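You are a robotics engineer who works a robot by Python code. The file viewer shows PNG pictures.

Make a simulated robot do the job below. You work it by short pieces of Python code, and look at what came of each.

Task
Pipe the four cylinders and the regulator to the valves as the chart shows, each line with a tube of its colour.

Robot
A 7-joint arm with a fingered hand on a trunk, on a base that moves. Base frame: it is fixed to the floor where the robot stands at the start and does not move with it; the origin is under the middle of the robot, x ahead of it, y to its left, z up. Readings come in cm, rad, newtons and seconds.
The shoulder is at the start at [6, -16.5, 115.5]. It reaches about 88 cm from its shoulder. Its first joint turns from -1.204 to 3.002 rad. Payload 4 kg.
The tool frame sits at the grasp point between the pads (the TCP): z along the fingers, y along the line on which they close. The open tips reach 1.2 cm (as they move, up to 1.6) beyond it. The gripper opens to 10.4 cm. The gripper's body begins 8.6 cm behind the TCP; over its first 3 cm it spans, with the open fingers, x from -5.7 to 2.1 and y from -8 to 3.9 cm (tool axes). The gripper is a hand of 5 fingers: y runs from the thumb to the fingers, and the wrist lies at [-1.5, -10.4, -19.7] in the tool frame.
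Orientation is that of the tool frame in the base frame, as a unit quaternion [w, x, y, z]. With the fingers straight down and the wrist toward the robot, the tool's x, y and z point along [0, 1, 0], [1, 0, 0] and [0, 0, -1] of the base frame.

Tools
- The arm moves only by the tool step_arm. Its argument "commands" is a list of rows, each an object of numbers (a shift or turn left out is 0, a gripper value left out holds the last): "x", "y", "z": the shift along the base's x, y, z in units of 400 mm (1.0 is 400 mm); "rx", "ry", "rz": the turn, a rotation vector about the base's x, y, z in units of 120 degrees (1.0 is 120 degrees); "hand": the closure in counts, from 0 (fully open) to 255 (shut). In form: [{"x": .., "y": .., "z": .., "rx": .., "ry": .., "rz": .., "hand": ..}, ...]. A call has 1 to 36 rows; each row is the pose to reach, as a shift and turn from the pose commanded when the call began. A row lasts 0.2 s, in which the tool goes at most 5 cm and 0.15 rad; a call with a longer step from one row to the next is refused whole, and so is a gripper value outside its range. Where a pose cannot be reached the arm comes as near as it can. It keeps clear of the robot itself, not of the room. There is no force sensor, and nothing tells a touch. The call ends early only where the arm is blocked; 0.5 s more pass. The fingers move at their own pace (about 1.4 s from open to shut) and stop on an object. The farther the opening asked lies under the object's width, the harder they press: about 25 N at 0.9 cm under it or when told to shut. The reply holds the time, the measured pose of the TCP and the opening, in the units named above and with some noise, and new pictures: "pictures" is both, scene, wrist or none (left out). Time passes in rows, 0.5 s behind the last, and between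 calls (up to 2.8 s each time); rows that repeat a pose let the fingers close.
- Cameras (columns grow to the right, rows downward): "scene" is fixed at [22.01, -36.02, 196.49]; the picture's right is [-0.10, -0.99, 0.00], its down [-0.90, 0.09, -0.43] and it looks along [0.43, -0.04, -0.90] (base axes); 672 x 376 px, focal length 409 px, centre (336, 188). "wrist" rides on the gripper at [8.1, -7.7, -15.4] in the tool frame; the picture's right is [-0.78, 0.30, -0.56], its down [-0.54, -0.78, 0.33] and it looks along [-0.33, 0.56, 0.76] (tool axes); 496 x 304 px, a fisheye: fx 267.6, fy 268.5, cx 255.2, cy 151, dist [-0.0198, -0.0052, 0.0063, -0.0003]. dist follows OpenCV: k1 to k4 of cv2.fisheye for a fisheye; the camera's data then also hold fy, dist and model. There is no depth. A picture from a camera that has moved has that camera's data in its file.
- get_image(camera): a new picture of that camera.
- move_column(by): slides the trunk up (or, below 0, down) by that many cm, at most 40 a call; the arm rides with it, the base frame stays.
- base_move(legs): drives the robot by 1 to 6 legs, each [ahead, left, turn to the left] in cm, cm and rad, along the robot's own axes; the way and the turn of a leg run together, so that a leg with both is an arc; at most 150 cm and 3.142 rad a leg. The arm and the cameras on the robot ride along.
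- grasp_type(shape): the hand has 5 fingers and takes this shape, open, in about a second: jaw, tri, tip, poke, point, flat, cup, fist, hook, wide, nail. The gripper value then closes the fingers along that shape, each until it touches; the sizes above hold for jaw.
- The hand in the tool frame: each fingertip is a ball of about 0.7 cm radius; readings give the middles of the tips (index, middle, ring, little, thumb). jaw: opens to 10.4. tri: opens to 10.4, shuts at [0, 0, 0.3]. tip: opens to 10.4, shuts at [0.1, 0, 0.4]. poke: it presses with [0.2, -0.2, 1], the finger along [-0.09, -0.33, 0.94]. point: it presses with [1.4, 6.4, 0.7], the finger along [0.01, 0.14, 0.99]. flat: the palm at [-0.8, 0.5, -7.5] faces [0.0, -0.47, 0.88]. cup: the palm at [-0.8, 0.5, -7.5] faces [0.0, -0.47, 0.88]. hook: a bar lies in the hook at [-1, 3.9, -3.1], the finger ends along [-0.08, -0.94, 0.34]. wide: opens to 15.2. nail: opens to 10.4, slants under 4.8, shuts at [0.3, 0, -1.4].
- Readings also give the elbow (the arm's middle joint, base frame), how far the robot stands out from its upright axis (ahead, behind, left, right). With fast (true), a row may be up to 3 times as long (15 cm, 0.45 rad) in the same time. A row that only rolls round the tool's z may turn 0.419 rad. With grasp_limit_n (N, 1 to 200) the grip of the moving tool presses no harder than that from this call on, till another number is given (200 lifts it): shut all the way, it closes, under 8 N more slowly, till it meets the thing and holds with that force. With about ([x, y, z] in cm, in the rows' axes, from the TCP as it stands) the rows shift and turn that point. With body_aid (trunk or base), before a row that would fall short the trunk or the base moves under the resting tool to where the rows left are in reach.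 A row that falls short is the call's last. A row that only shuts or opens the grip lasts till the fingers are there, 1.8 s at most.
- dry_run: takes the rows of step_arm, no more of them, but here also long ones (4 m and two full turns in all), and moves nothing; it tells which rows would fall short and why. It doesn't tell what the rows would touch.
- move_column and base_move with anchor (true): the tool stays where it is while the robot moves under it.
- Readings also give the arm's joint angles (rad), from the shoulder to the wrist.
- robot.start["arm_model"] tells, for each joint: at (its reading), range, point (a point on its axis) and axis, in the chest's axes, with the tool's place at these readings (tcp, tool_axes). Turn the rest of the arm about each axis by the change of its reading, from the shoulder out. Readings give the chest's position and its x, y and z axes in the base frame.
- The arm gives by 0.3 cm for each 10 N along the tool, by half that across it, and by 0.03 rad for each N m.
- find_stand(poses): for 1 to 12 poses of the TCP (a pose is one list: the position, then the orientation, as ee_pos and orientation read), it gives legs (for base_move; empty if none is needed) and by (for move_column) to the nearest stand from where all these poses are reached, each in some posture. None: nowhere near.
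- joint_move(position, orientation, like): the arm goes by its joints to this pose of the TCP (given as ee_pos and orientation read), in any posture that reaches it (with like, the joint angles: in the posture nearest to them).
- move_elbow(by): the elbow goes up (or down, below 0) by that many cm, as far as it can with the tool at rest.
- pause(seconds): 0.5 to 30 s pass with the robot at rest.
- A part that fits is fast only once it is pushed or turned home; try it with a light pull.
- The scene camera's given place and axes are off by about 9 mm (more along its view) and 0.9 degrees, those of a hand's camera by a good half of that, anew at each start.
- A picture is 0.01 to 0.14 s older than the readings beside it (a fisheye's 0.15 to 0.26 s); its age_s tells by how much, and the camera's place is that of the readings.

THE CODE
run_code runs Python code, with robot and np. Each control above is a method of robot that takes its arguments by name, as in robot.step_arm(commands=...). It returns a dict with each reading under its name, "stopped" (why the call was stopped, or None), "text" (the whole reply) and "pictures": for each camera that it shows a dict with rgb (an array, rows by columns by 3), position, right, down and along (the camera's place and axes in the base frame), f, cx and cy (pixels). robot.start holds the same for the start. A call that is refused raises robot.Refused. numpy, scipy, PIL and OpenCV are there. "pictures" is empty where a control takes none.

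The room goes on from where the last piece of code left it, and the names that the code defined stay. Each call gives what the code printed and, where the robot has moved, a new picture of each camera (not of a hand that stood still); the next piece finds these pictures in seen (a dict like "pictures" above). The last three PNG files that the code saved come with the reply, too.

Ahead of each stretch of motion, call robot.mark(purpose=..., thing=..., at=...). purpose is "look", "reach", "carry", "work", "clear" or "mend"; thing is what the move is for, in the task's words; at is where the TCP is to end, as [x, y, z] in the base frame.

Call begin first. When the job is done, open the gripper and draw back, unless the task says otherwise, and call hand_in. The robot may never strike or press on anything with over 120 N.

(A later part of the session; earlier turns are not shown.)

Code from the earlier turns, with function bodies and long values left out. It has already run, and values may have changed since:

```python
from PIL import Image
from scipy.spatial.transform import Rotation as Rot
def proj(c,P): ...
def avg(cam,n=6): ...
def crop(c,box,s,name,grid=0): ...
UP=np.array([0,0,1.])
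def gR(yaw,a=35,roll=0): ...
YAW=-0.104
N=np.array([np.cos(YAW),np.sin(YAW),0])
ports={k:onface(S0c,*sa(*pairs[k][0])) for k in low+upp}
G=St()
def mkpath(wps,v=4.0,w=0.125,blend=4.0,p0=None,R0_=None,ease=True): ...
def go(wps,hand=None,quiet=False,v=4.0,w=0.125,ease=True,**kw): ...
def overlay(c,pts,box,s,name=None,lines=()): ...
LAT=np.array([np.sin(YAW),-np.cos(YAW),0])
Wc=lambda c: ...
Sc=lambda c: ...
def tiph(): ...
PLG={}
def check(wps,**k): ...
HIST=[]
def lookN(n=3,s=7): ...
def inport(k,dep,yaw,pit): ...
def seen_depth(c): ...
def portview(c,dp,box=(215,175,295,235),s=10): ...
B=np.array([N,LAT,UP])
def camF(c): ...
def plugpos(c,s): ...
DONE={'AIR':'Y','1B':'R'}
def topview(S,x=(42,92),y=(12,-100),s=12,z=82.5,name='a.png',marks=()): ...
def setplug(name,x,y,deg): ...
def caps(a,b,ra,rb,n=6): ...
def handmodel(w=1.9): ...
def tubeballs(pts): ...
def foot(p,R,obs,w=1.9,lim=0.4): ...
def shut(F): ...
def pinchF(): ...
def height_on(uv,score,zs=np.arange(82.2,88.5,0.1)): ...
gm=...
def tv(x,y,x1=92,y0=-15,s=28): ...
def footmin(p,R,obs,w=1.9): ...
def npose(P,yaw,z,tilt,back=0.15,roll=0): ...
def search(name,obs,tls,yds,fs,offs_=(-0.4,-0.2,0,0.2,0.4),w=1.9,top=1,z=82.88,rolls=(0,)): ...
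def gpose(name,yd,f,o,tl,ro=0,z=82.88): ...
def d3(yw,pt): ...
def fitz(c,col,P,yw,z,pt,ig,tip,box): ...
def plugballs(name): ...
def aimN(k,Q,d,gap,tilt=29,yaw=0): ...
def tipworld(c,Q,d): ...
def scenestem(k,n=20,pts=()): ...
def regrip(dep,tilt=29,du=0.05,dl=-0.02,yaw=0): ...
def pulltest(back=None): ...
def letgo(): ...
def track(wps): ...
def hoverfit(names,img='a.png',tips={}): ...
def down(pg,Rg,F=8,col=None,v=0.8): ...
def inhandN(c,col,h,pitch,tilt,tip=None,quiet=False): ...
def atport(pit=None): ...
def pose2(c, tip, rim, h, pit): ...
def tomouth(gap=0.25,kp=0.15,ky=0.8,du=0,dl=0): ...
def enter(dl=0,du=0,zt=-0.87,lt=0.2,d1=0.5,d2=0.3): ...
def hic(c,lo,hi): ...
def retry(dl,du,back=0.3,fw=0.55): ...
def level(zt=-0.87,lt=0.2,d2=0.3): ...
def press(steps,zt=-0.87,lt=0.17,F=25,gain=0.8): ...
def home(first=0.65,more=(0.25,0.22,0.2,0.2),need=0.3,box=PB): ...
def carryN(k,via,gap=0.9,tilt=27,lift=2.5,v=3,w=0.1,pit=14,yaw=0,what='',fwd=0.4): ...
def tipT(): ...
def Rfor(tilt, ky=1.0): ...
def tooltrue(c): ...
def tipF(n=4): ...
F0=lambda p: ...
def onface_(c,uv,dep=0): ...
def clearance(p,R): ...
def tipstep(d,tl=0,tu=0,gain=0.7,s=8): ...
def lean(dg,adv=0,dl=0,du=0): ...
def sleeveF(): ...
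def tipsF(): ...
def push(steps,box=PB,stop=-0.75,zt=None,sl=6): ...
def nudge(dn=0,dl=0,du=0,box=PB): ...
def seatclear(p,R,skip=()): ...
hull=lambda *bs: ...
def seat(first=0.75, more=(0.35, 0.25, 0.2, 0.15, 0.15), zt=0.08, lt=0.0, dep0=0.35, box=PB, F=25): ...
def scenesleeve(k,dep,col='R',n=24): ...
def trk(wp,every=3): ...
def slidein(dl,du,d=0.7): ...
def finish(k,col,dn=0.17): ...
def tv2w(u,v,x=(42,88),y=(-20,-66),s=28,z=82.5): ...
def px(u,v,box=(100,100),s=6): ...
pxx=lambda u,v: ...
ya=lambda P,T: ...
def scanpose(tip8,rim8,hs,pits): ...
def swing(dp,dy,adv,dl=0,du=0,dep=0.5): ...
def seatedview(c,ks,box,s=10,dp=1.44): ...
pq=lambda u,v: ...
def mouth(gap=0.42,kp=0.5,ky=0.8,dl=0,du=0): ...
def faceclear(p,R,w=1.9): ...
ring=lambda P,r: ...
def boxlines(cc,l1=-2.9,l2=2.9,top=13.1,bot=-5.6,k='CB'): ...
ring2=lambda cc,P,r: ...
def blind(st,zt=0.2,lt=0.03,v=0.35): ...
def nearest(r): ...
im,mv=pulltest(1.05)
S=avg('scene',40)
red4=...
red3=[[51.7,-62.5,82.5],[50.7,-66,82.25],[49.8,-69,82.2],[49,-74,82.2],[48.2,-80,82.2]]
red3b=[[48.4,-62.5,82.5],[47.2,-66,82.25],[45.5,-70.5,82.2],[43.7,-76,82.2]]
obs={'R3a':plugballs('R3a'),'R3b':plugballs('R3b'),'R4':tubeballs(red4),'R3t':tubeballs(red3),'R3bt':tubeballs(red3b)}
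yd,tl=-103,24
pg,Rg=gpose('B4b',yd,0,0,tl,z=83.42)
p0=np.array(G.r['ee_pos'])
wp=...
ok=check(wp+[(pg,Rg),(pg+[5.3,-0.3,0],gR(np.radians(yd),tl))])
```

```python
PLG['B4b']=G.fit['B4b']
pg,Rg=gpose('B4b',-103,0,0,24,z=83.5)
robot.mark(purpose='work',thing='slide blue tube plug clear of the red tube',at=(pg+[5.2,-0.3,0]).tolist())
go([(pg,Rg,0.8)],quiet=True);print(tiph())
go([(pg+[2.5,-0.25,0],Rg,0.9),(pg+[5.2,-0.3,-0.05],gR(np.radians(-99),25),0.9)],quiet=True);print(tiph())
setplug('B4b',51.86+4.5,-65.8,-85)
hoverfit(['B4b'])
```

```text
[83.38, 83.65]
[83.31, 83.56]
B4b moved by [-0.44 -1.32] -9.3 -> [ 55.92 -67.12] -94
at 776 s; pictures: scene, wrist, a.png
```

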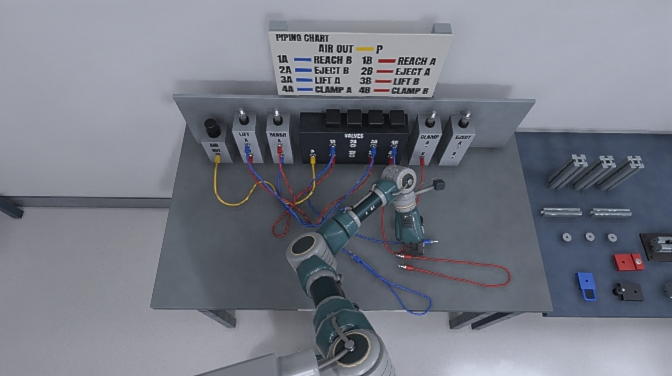

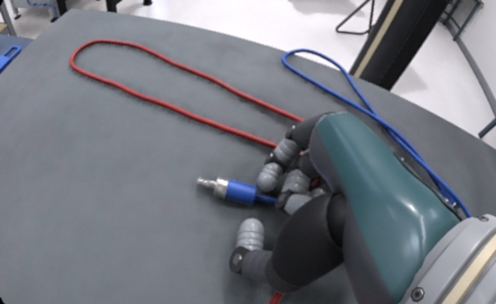

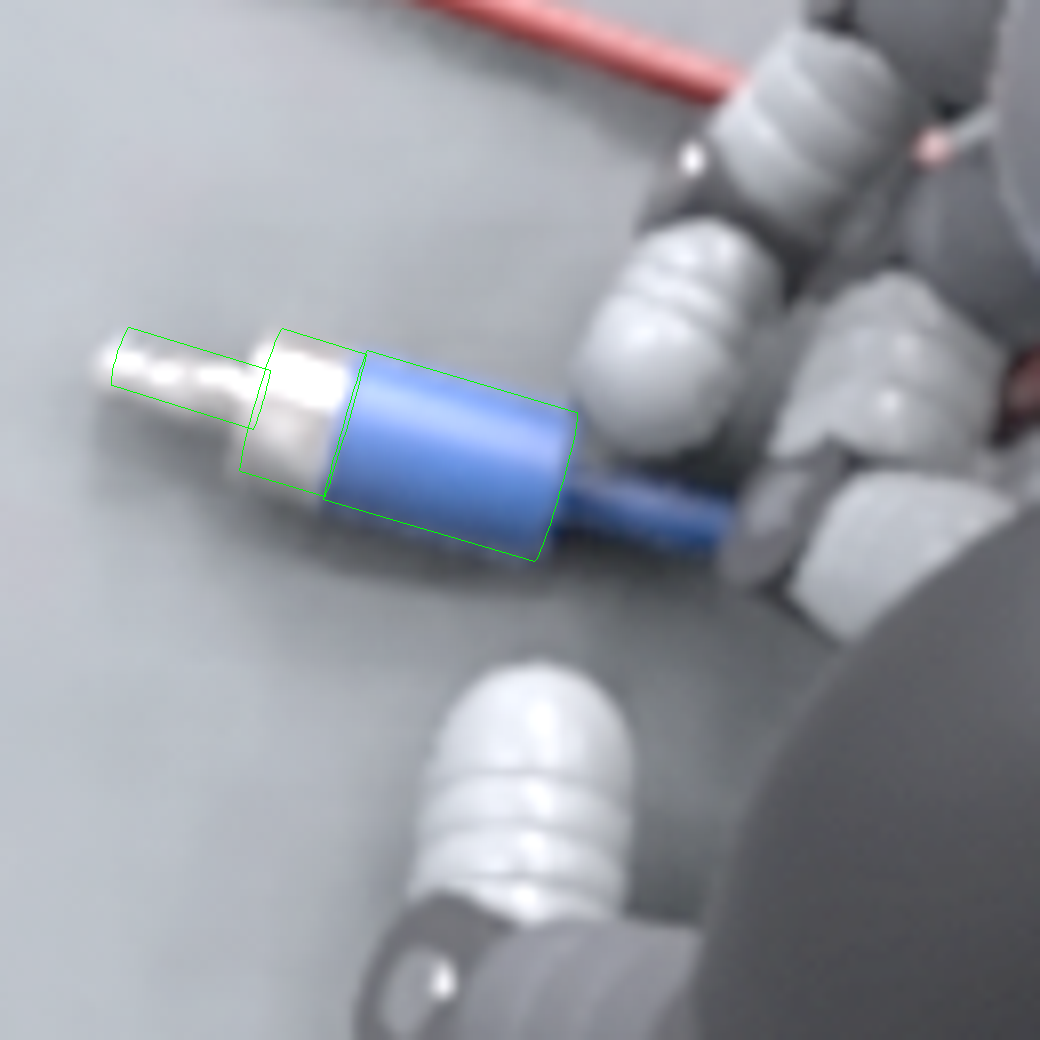

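```python
PLG['B4b']=G.fit['B4b']
pg,Rg=gpose('B4b',-100,-0.35,0,31,z=82.82)
print(foot(pg,Rg,obs),B@(pg-G.p),pg-G.p)
robot.mark(purpose='reach',thing='blue tube plug for port CLAMP A',at=pg.tolist())
pm=np.array([pg[0]-0.05,G.p[1]-0.1,G.p[2]])
go([(pm,G.R,0.7),(pg+[0,0,0.45],Rg,0.6)],quiet=True,w=0.06);print(tiph())
hoverfit(['B4b'])
```

```text
[(-0.05, 'little', 'R4')] [-1.01  1.19 -0.57] [-1.12 -1.08 -0.57]
[83.24, 83.49]
B4b moved by [-0.22 -0.09] -0.8 -> [ 55.69 -67.21] -95
at 778 s; pictures: scene, wrist, a.png
```

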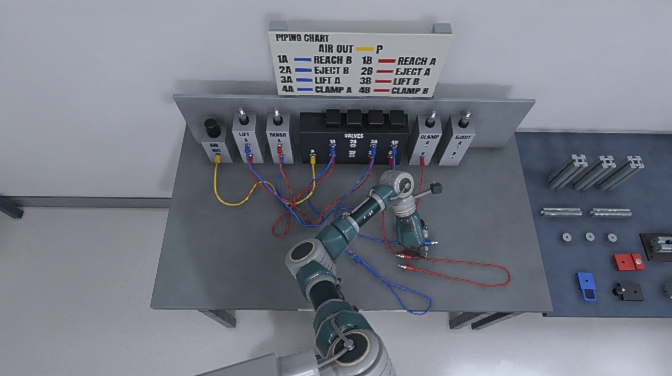

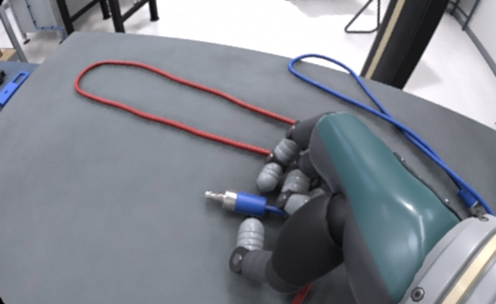

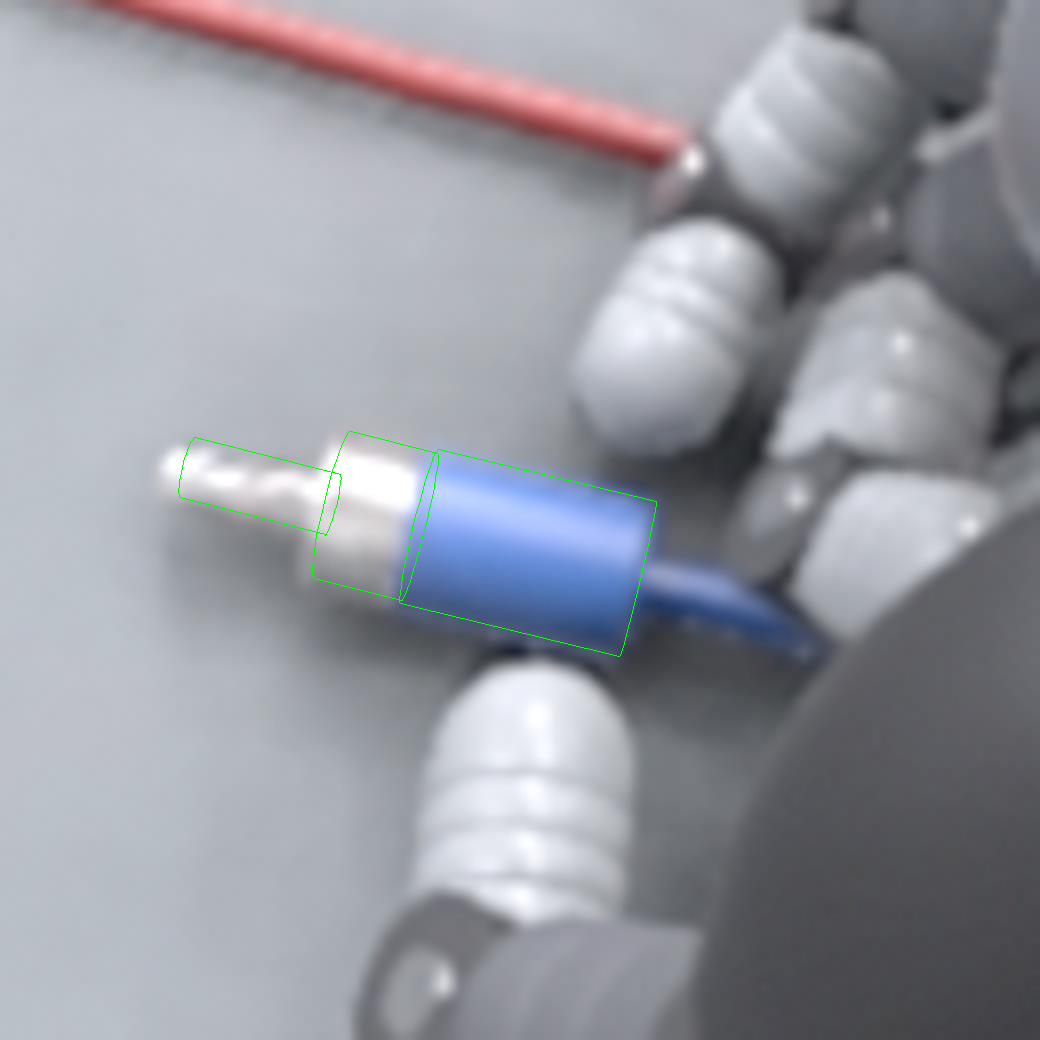

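```python
PLG['B4b']=G.fit['B4b']
pg,Rg=gpose('B4b',-100,-0.3,0,30,z=82.84)
down(pg,Rg,15)
```

```text
down: err [ 0.03 -0.08  0.15] tips [82.87, 83.12] [[0.22, 1.98, -1.28], [-0.79, -0.38, -4.77]]
gap 0.62 [83.08, 82.97] [0.69, 0.89, -1.31] [0.3, -1.44, -1.42]
at 782 s; pictures: scene, wrist, a.png
```

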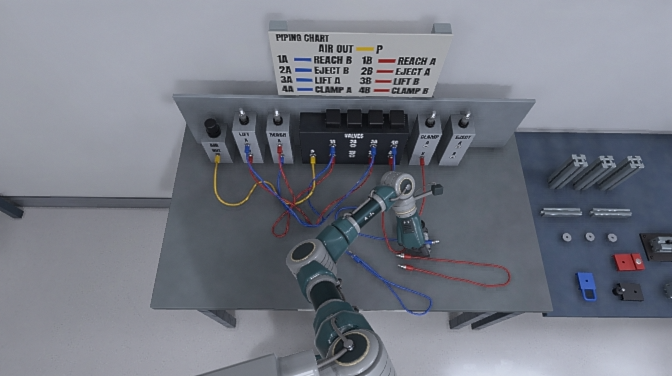

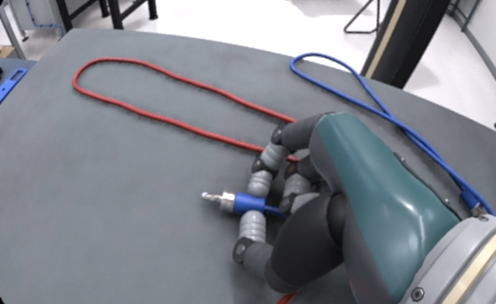

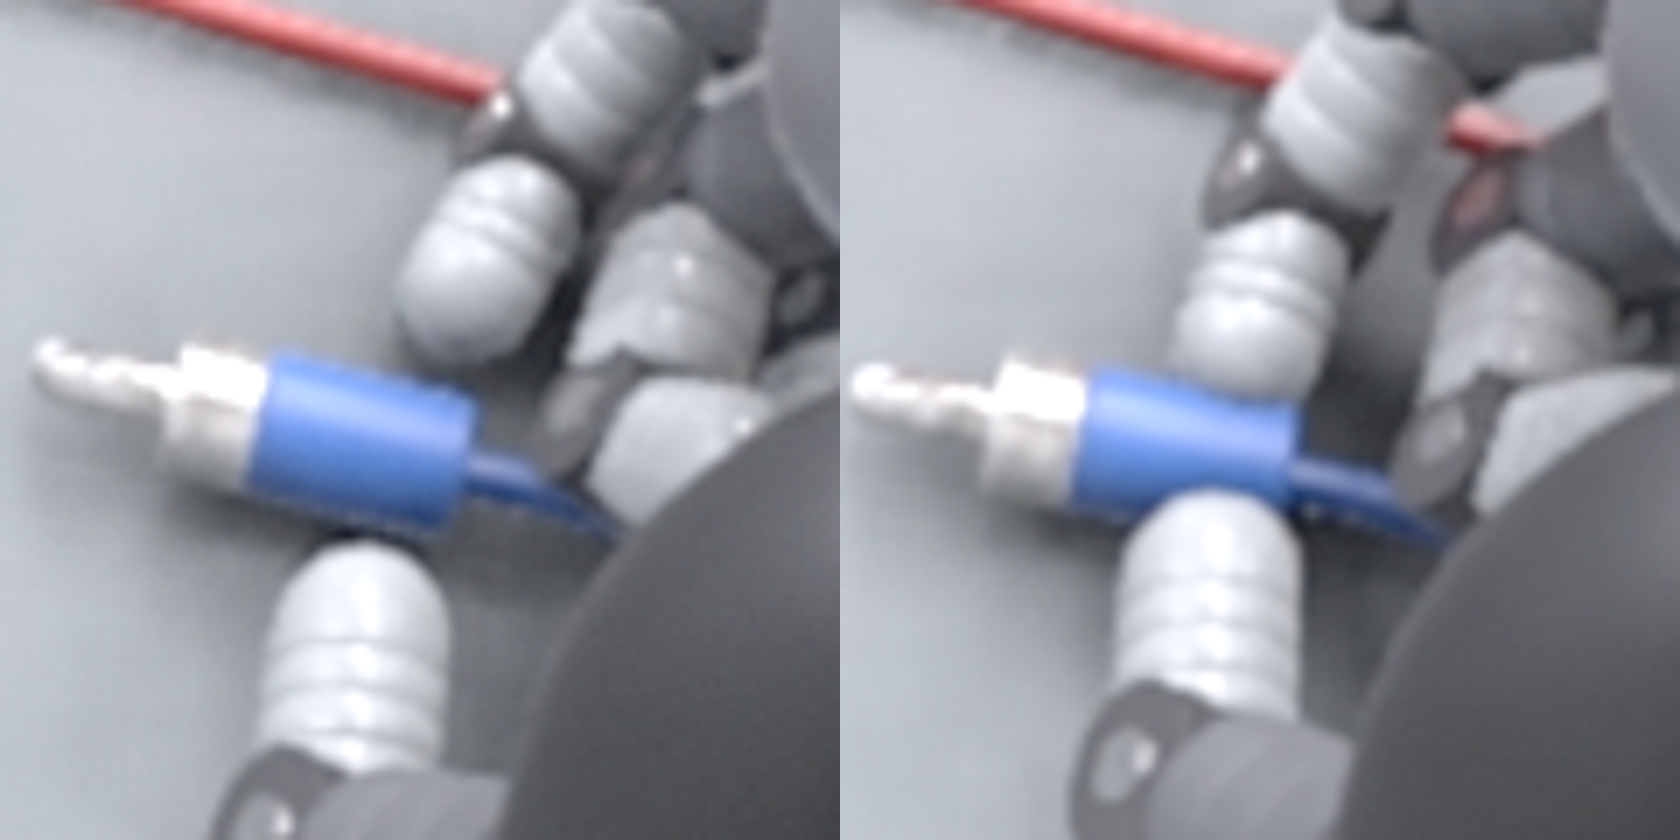

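```python
G.col='B';G.h=1.05
via=[(G.p+[0.4,-0.1,2.0],G.R,1.4),(np.array([60,-68.5,88]),gR(np.radians(-68),30),3),(np.array([68,-69,91.8]),gR(np.radians(-25),30),3)]
print(carryN('CA',via,gap=1.1,tilt=29,lift=0,v=3,w=0.11,pit=10,yaw=-6,what='blue',fwd=0.75))
```

```text
20 rows, clearance 1.4 every row is in reach
lowest elbow [ 43.6 -29.8  99.3]
t 785.9 pos [77.1, -69.08, 92.17] gap 0.56 stopped None q [0.663, 0.162, 1.033, 1.532, -0.892, -1.258, 1.215] elbow [44.74, -37.44, 97.9] chestz 123.58
  err [-0.01 -0.15 -0.05] 0.005
gap 0.56 [0.69, 0.89, -1.31] [0.25, -1.46, -1.33] elbow [44.74, -37.44, 97.9]
in hand: fwd of pinch 0.65 right -0.24 yaw -6.6 pitch 10 cost 23.9
port CA score 31 px off [-0.16 -3.7 ]
tip->port: ahead,right,up [ 1.42  0.35 -0.02]  axis yaw(right),pitch deg [-0.57  5.87]
cols from 420 rows from 144 port at [425.43 146.12]
[[101 100 100 100  99  92 100  92 105 108 108]
 [ 94  97  95  87 105 113 123 114  96  95  99]
 [ 92  94  91 113  96  55  58  94 104  97  97]
 [ 89  92  88  85  96  92  96  88  89  90  91]
 [ 90  92  93  90  88  89  94  94  94  93  92]
 [ 91  90  91  88  87  89  90  93  94  94  93]
 [ 90  90  90  85  75  90  90  92  96  94  92]]
True
at 786 s; pictures: scene, wrist, a.png, b.png
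```

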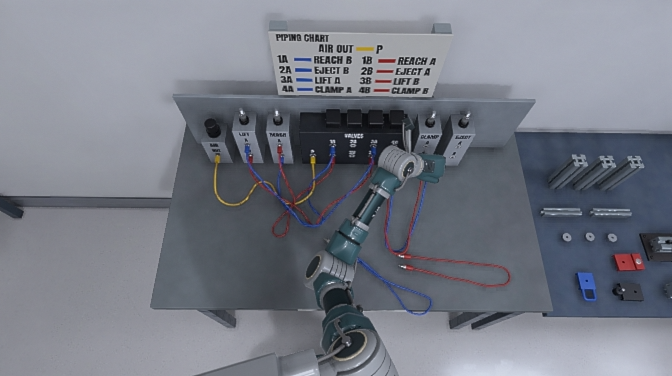

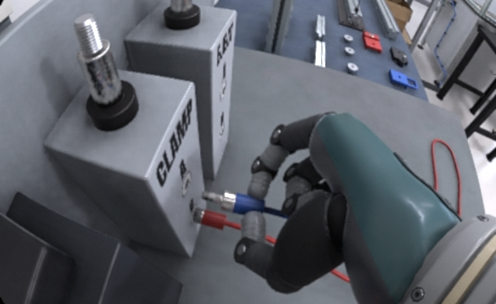

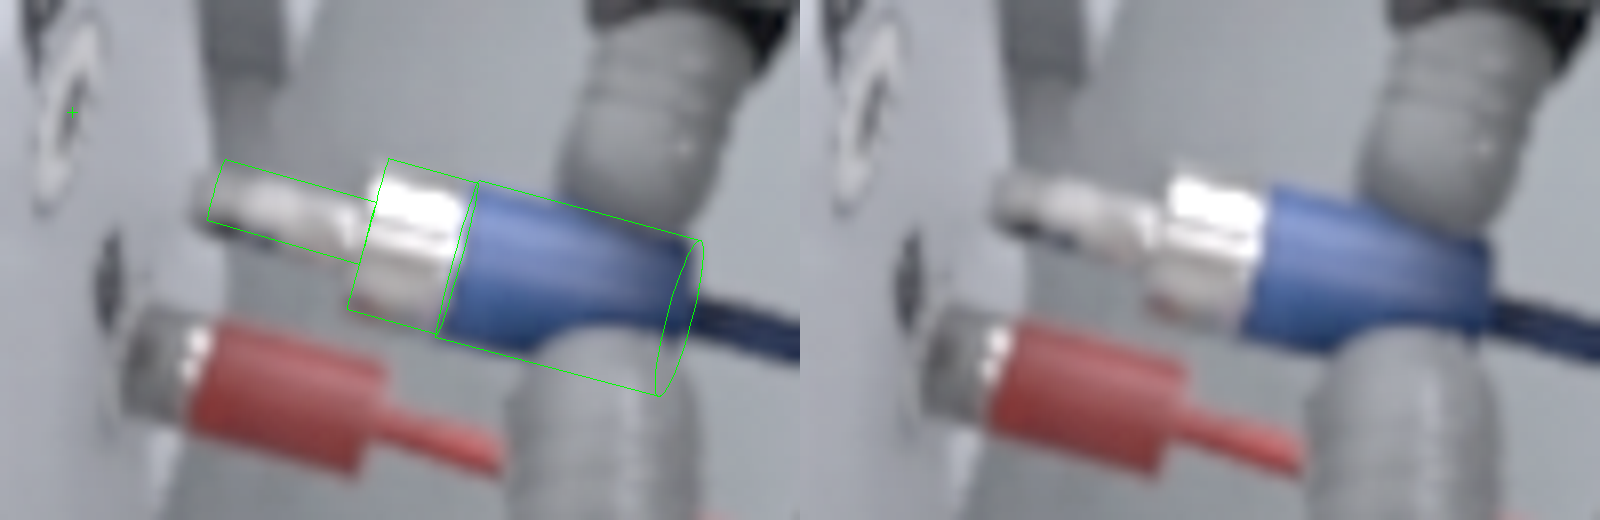

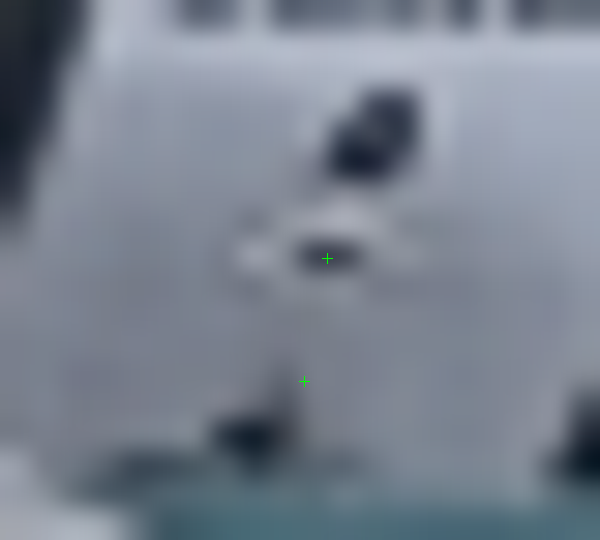

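```python
S=avg('scene',40)
scanpose((190,197),(459,262),[0.95,1.1],[6,10,14,18])
sc_=Sc(S);u=proj(sc_,ports['CA']).round().astype(int);g=S['rgb'].astype(float).mean(2)
print(np.round(g[u[1]-1:u[1]+8,u[0]-5:u[0]+6]).astype(int),u)
g_=dict(S);g_['rgb']=(255*np.clip((S['rgb'].astype(float)-55)/60,0,1)).astype(np.uint8)
Image.fromarray(np.array(overlay(g_,[proj(sc_,ports['CA'])],(u[0]-10,u[1]-8,u[0]+10,u[1]+10),30,None))).save('b.png')
print(tipsF(),camF(G.c))
```

```text
0.95 6 fwd of pinch 0.73 right -0.18 yaw -7.6 res [ 1.1  0.3 -1.1 -0.3]
    scene tip px(30x) [298. 392.] rel [-1.34 -0.35 -0.3 ]
0.95 10 fwd of pinch 0.71 right -0.19 yaw -9.2 res [ 1.   0.3 -1.  -0.2]
    scene tip px(30x) [294. 383.] rel [-1.37 -0.43 -0.08]
0.95 14 fwd of pinch 0.72 right -0.19 yaw -10.8 res [ 0.9  0.2 -0.9 -0.1]
    scene tip px(30x) [290. 375.] rel [-1.4  -0.52  0.13]
0.95 18 fwd of pinch 0.73 right -0.2 yaw -12.6 res [ 0.9  0.2 -0.9 -0.1]
    scene tip px(30x) [286. 367.] rel [-1.44 -0.6   0.34]
1.1 6 fwd of pinch 0.69 right -0.24 yaw -7.6 res [ 1.   0.3 -1.  -0.2]
    scene tip px(30x) [295. 385.] rel [-1.36 -0.41 -0.14]
1.1 10 fwd of pinch 0.68 right -0.25 yaw -9.2 res [ 0.8  0.2 -0.8 -0.2]
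    scene tip px(30x) [291. 376.] rel [-1.39 -0.5   0.07]
1.1 14 fwd of pinch 0.68 right -0.25 yaw -10.9 res [ 0.7  0.2 -0.7 -0.1]
    scene tip px(30x) [287. 368.] rel [-1.42 -0.58  0.28]
1.1 18 fwd of pinch 0.69 right -0.25 yaw -12.6 res [ 0.7  0.1 -0.7 -0.1]
    scene tip px(30x) [283. 360.] rel [-1.46 -0.67  0.49]
[[ 94  97  95  87 105 113 124 115  96  95  99]
 [ 91  94  91 114  96  54  58  94 104  96  97]
 [ 89  92  88  85  96  92  96  88  89  91  91]
 [ 90  91  94  90  89  89  94  94  94  93  92]
 [ 91  91  91  89  86  90  90  92  94  94  94]
 [ 90  90  90  85  75  90  90  93  96  94  93]
 [ 91  92  89  73  63  85  90  95  97  94  93]
 [ 90  90  46  32  49  81  87  94  95  93  92]
 [ 57  62  63  46  60  70  71  84  94  96  94]] [425 146]
[-4.91 -0.16 -0.06] [-4.35 -7.04 16.57]
at 786 s; pictures: b.png
```

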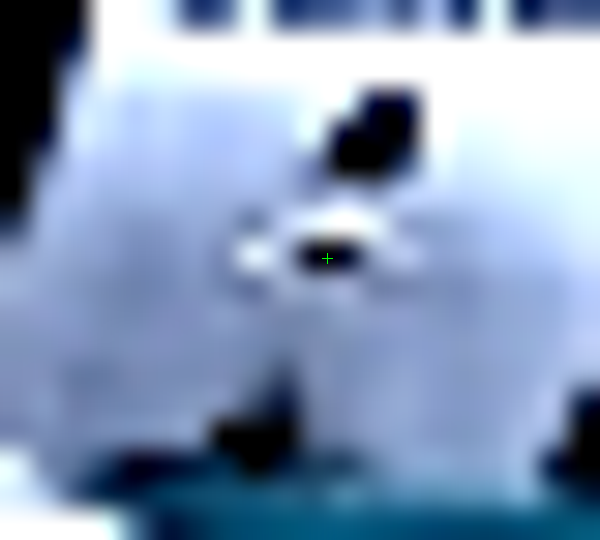

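```python
G.pit=10;G.h=1.03;G.Q,G.d=pose2(G.c,*G.tr,G.h,G.pit)
mouth(gap=0.42,kp=0.3,ky=0.8,dl=0.0,du=0.03);print(camF(G.c))
```

```text
fwd of pinch 0.7 right -0.22 yaw -9.2 res [ 0.9  0.2 -0.9 -0.2]
tip->port: ahead,right,up [1.38 0.47 0.  ]  axis yaw(right),pitch deg [-3.17  5.89]
gap 0.56 err [-0.09  0.05 -0.01] shift [ 0.08  0.01 -0.03] tcpF [-3.63  0.25 -1.24] depth -0.37
cols from 420 rows from 144 port at [425.43 146.12]
[[ 86  86  87  87  89  82  88  82  93  94  92]
 [ 85  86  84  77  92 100 101 102  87  87  89]
 [ 82  83  80  99  84  48  47  83  95  90  92]
 [ 84  83  82  82  77  55  70  83  81  86  90]
 [ 96  98 100  90  78  68  72  84  84  86  92]
 [ 59  67  73  74  77  80  85  90  95  95  98]
 [ 76  60  69  72  74  76  76  75  75  73  74]]
port CA score 18 px off [-0.84 -0.75]
tip->port: ahead,right,up [ 0.33  0.06 -0.02]  axis yaw(right),pitch deg [-0.55  4.09]
[-4.02  0.04  0.12]
[-2.47 -6.94 16.58]
at 788 s; pictures: scene, wrist, a.png, b.png
```

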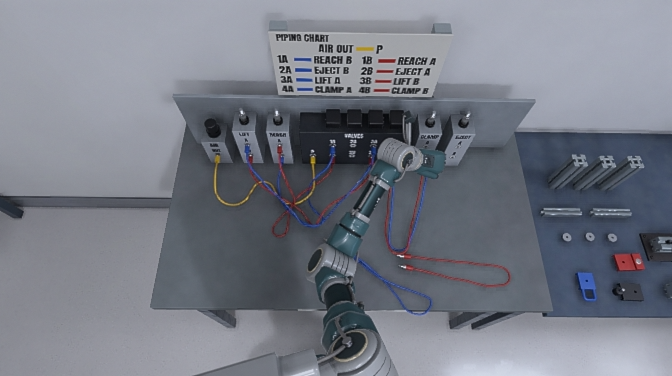

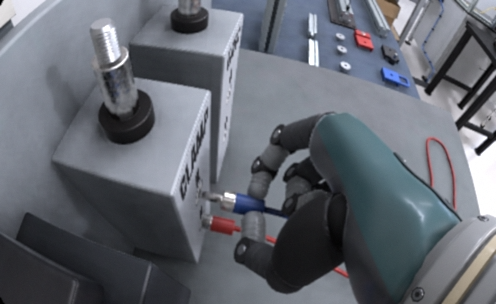

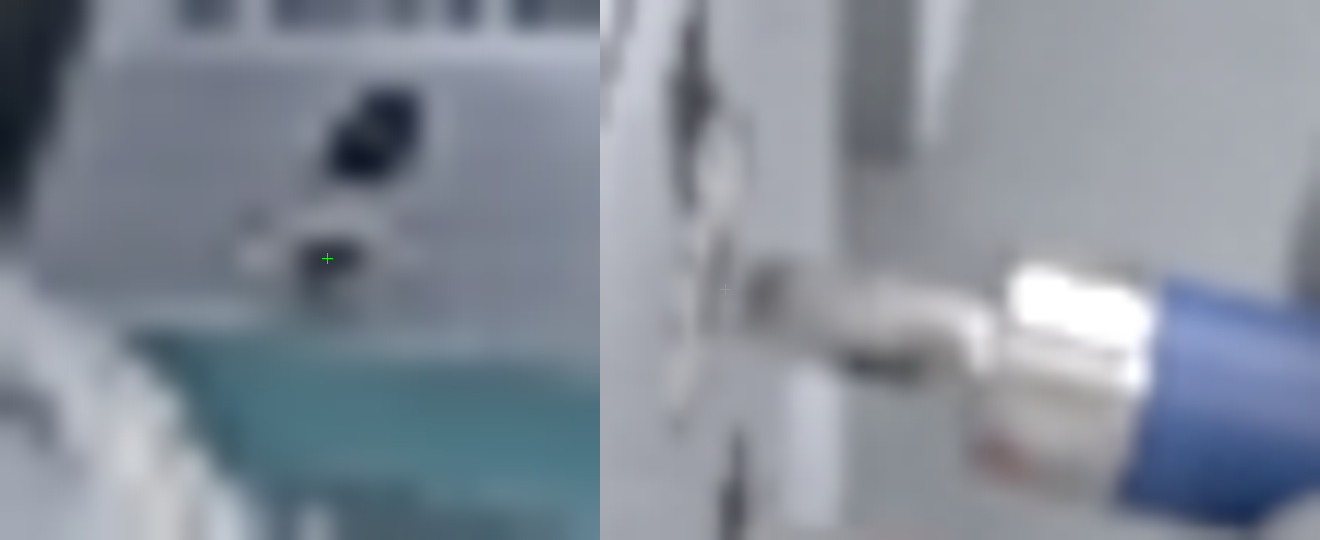

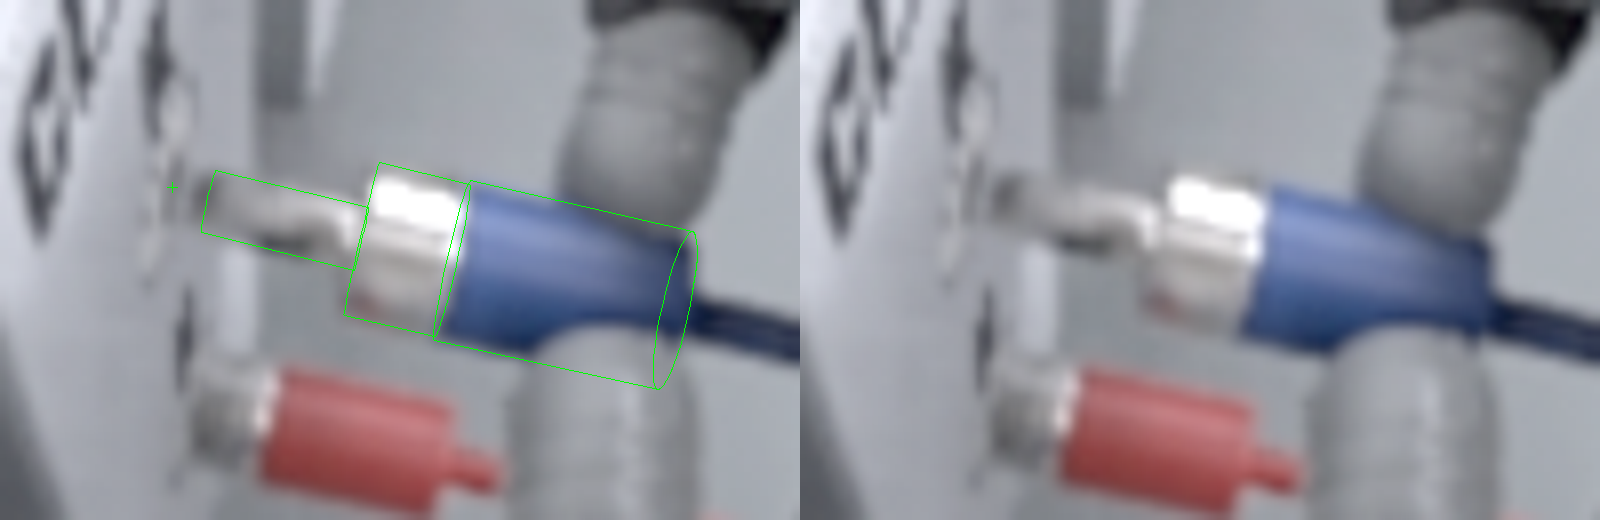

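```python
slidein(0.02,0.12,0.75)
Image.fromarray(np.hstack([np.array(crop(gm(HIST[i][1],200),(190,170,275,230),9,None)) for i in [-2,-1]])).save('b.png')
```

```text
gap 0.56 err [-0.18  0.26 -0.14] shift [ 3.5   1.1  -0.05] tcpF [-2.97  0.48 -1.25] depth 0.05
tips [-4.02  0.04  0.12] -> [-3.35  0.27  0.11] advance 0.34
at 790 s; pictures: scene, wrist, a.png, b.png
```

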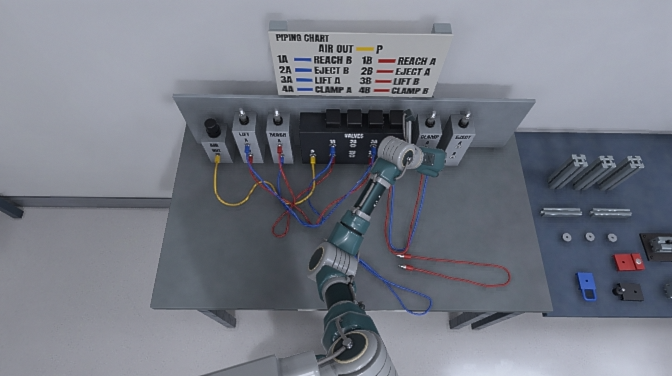

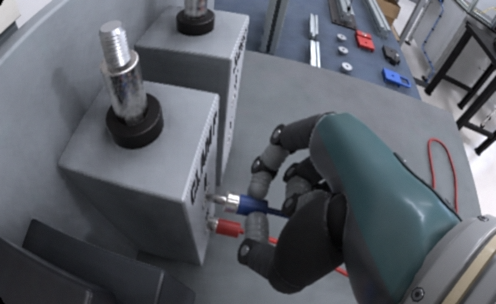

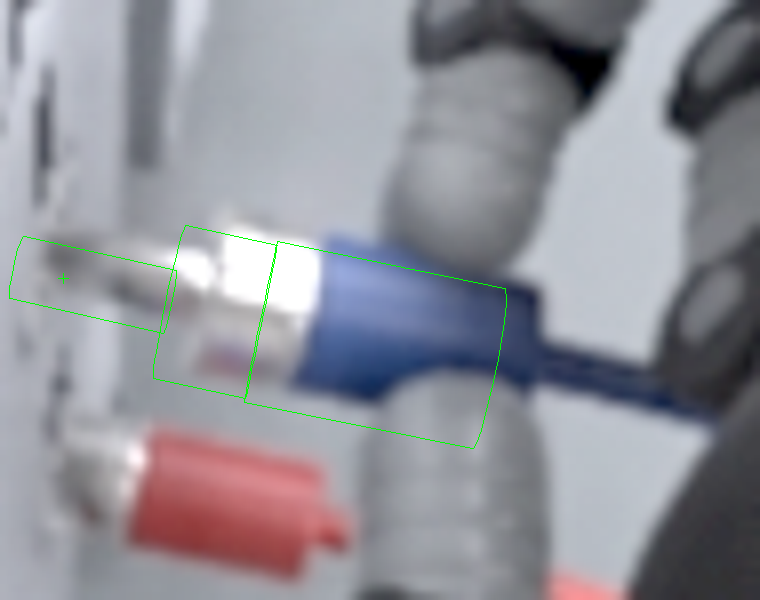

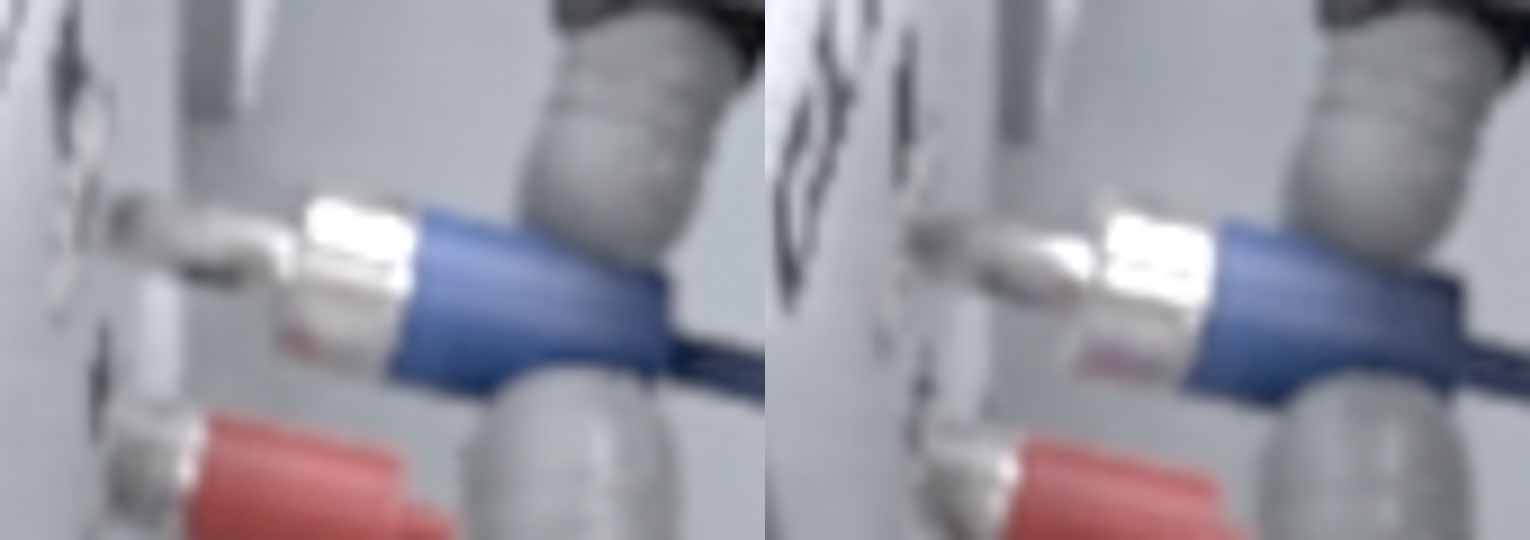

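```python
a=scenestem('CA',40);b=np.array(overlay(gm(G.c,220),[proj(Wc(G.c),ports['CA'])],(190,170,250,215),12,None))
Image.fromarray(np.hstack([a,b])).save('a.png')
for i in (-2,-1):print(HIST[i][2]['joint angles'],HIST[i][2]['fingertips'][0],HIST[i][2]['fingertips'][4],camF(HIST[i][1]))
```

```text
cols from 420 rows from 144 port at [425.43 146.12]
[[ 80  78  77  77  79  72  78  72  84  88  87]
 [ 82  77  75  66  80  74  88  86  78  82  85]
 [ 92  86  91  86  83  53  59  81  83  84  86]
 [ 61  70  76  77  81  85  85  98  74  82  90]
 [ 85  61  68  71  73  75  76  78  75  75  76]
 [123  73  64  71  73  73  75  75  75  73  73]
 [124 113  67  69  74  75  76  76  76  75  75]]
[0.705, 0.195, 1.018, 1.45, -0.958, -1.285, 1.272] [0.69, 0.89, -1.31] [0.25, -1.46, -1.33] [-2.47 -6.94 16.58]
[0.716, 0.209, 1.012, 1.415, -0.967, -1.278, 1.288] [0.69, 0.89, -1.31] [-0.03, -1.34, -1.55] [-1.9  -6.69 16.71]
at 790 s; pictures: a.png
```

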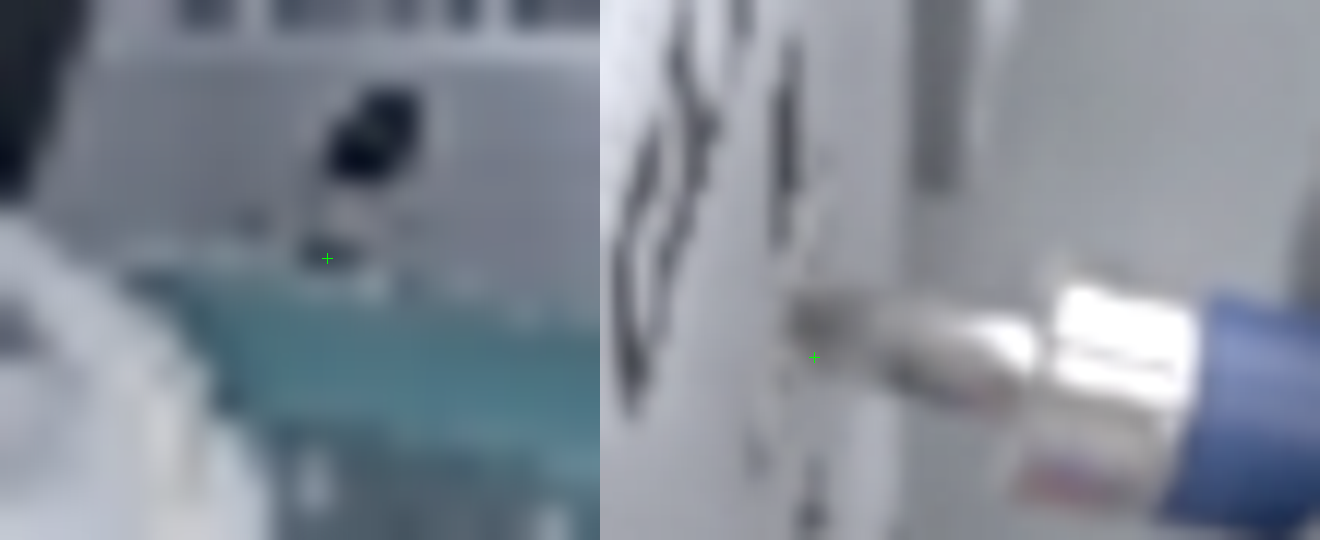

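```python
robot.mark(purpose='mend',thing='blue tube plug into port CLAMP A',at=(G.p+1.5*N).tolist())
p0=G.p.copy()
go([(p0-0.4*N-0.03*LAT,G.R,0.5),(p0-0.55*N+0.08*UP-0.1*LAT,G.R,0.4)],quiet=True,ease=False);lookN(6)
print(tipsF(),G.r['fingertips'][0],G.r['fingertips'][4])
def both(k):
    a=scenestem(k,30);b=np.array(overlay(gm(G.c,220),[proj(Wc(G.c),ports[k])],(190,170,250,215),12,None))
    Image.fromarray(np.hstack([a,b])).save('a.png')
both('CA')
```

```text
gap 0.45 err [ 0.08  0.01 -0.04] shift [1.38 0.33 3.47] tcpF [-3.26  0.14 -1.07] depth -0.1
[-3.65 -0.08  0.29] [0.77, 0.79, -1.23] [0.18, -1.42, -1.37]
cols from 420 rows from 144 port at [425.43 146.12]
[[ 82  80  79  78  78  70  78  75  85  88  87]
 [ 79  77  73  66  78  68  64  93  79  82  85]
 [ 79  79  71  83  74  63  47  86  87  84  85]
 [ 84  87  76  89  95  71  58  70  72  81  84]
 [ 58  66  69  72  75  75  79  84  79  81  88]
 [ 77  59  70  71  72  75  75  75  73  71  72]
 [125  70  67  72  74  75  75  75  74  73  73]]
at 791 s; pictures: scene, wrist, a.png
```

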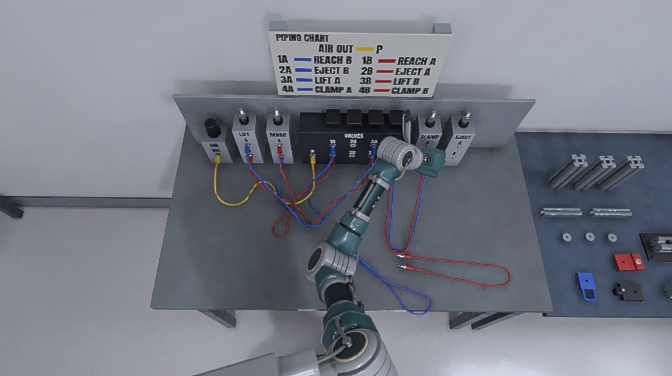

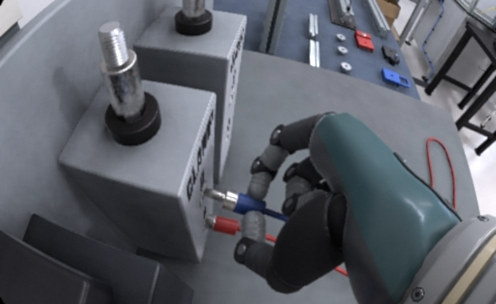

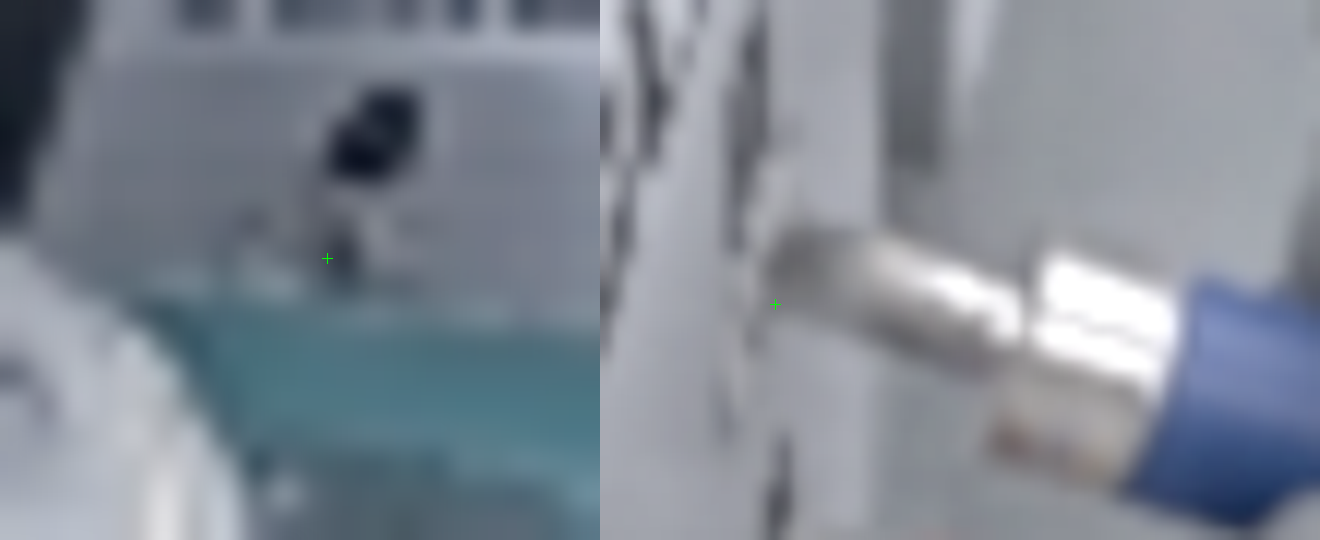

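```python
S0=S;S1=avg('scene',60)
u=proj(Sc(S1),ports['CA']).round().astype(int)
g0=S0['rgb'].astype(float).mean(2);g1=S1['rgb'].astype(float).mean(2)
print(np.round(g1[u[1]-4:u[1]+4,u[0]-5:u[0]+6]).astype(int))
print(np.round(g0[u[1]-4:u[1]+4,u[0]-5:u[0]+6]).astype(int))
rt=g1/g0
print(np.round(100*rt[u[1]-4:u[1]+4,u[0]-5:u[0]+6]).astype(int),u)
ims=[np.array(crop(gm(HIST[i][1],220),(178,170,278,235),7,None)) for i in (-3,-2,-1)]
Image.fromarray(np.vstack([np.hstack(ims[:2]),np.hstack([ims[2],np.array(portview(G.c,0,(178,170,278,235),7)[0])])])).save('a.png')
print(camF(G.c))
```

```text
[[82 81 81 82 84 87 42 39 38 92 89]
 [80 79 78 79 79 69 31 29 57 88 86]
 [82 80 79 78 78 70 77 74 85 88 87]
 [79 77 74 66 78 68 65 93 79 82 85]
 [79 79 71 83 74 63 47 86 87 84 85]
 [84 87 77 89 95 71 58 71 71 81 84]
 [58 66 69 72 75 75 79 84 79 81 88]
 [77 59 69 71 72 75 75 75 73 71 71]]
[[108 105 104 107 108 114  57  51  51 122 119]
 [104 103 103 105 101  86  39  38  74 113 113]
 [101 100 100 100  99  92 100  92 105 108 108]
 [ 94  97  95  87 105 113 124 115  96  95  99]
 [ 91  94  91 114  96  54  58  94 104  96  97]
 [ 89  92  88  85  96  92  96  88  89  91  91]
 [ 90  91  94  90  89  89  94  94  94  93  92]
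 [ 91  91  91  89  86  90  90  92  94  94  94]]
[[ 76  77  78  77  77  77  74  77  74  75  75]
 [ 77  77  75  75  78  80  80  78  78  77  76]
 [ 81  80  79  78  79  76  78  81  82  81  81]
 [ 84  80  78  76  75  60  52  81  83  86  86]
 [ 86  84  78  73  77 117  81  91  84  88  87]
 [ 95  95  87 104  99  77  60  81  80  89  92]
 [ 64  73  74  80  85  84  83  90  84  88  95]
 [ 85  65  76  80  84  84  83  82  78  76  76]] [425 146]
[-2.21 -7.03 16.85]
at 791 s; pictures: a.png
```

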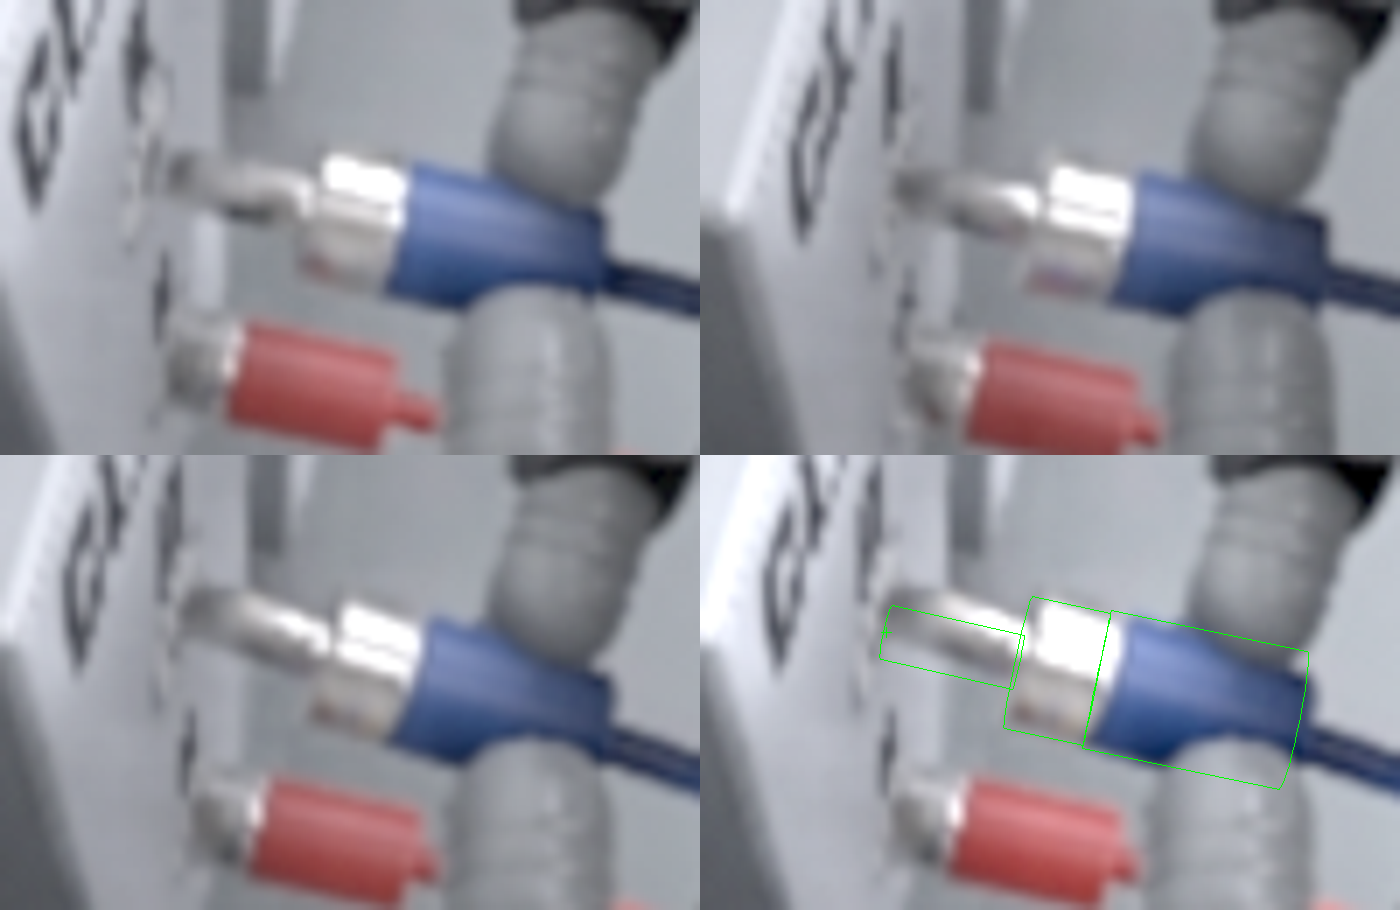

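```python
T=G.p+G.R@(G.Q+3.07*G.d)
dR=Rot.from_rotvec(-np.radians(6.5)*LAT+np.radians(1.5)*UP).as_matrix()
R1=dR@G.R;p1=T+dR@(G.p-T)-0.38*N+0.05*LAT-0.5*UP
print(B@(p1-G.p),clearance(p1+1.9*N,R1))
robot.mark(purpose='mend',thing='blue tube plug into port CLAMP A',at=p1.tolist())
go([(G.p-0.3*N,G.R,0.6),(p1-0.1*N,R1,0.5),(p1+0.08*N,R1,0.25)],w=0.05,quiet=True);lookN(8);print(tipsF(),camF(G.c))
both('CA')
Image.fromarray(np.array(portview(G.c,-0.3,(178,170,278,235),10)[0])).save('b.png')
```

```text
[-0.49  0.14 -0.12] 1.1658377907883875
gap 0.44 err [ 0.   -0.05 -0.02] shift [1.01 0.53 5.2 ] tcpF [-3.75  0.22 -1.18] depth -0.45
[-3.99  0.01  0.21] [-0.88 -6.85 16.39]
cols from 420 rows from 144 port at [425.43 146.12]
[[ 78  79  83  84  79  71  80  75  85  87  86]
 [ 85  64  67  75  79  83  97  94  84  83  85]
 [127  94  63  66  70  73  77  77  75  78  76]
 [143 125  92  63  68  72  73  73  72  71  68]
 [137 138 131  72  66  72  74  74  74  73  71]
 [138 156 131 104  67  58  63  72  72  75  75]
 [138 152 127 147  74  64  63  60  61  64  71]]
at 793 s; pictures: scene, wrist, a.png, b.png
```

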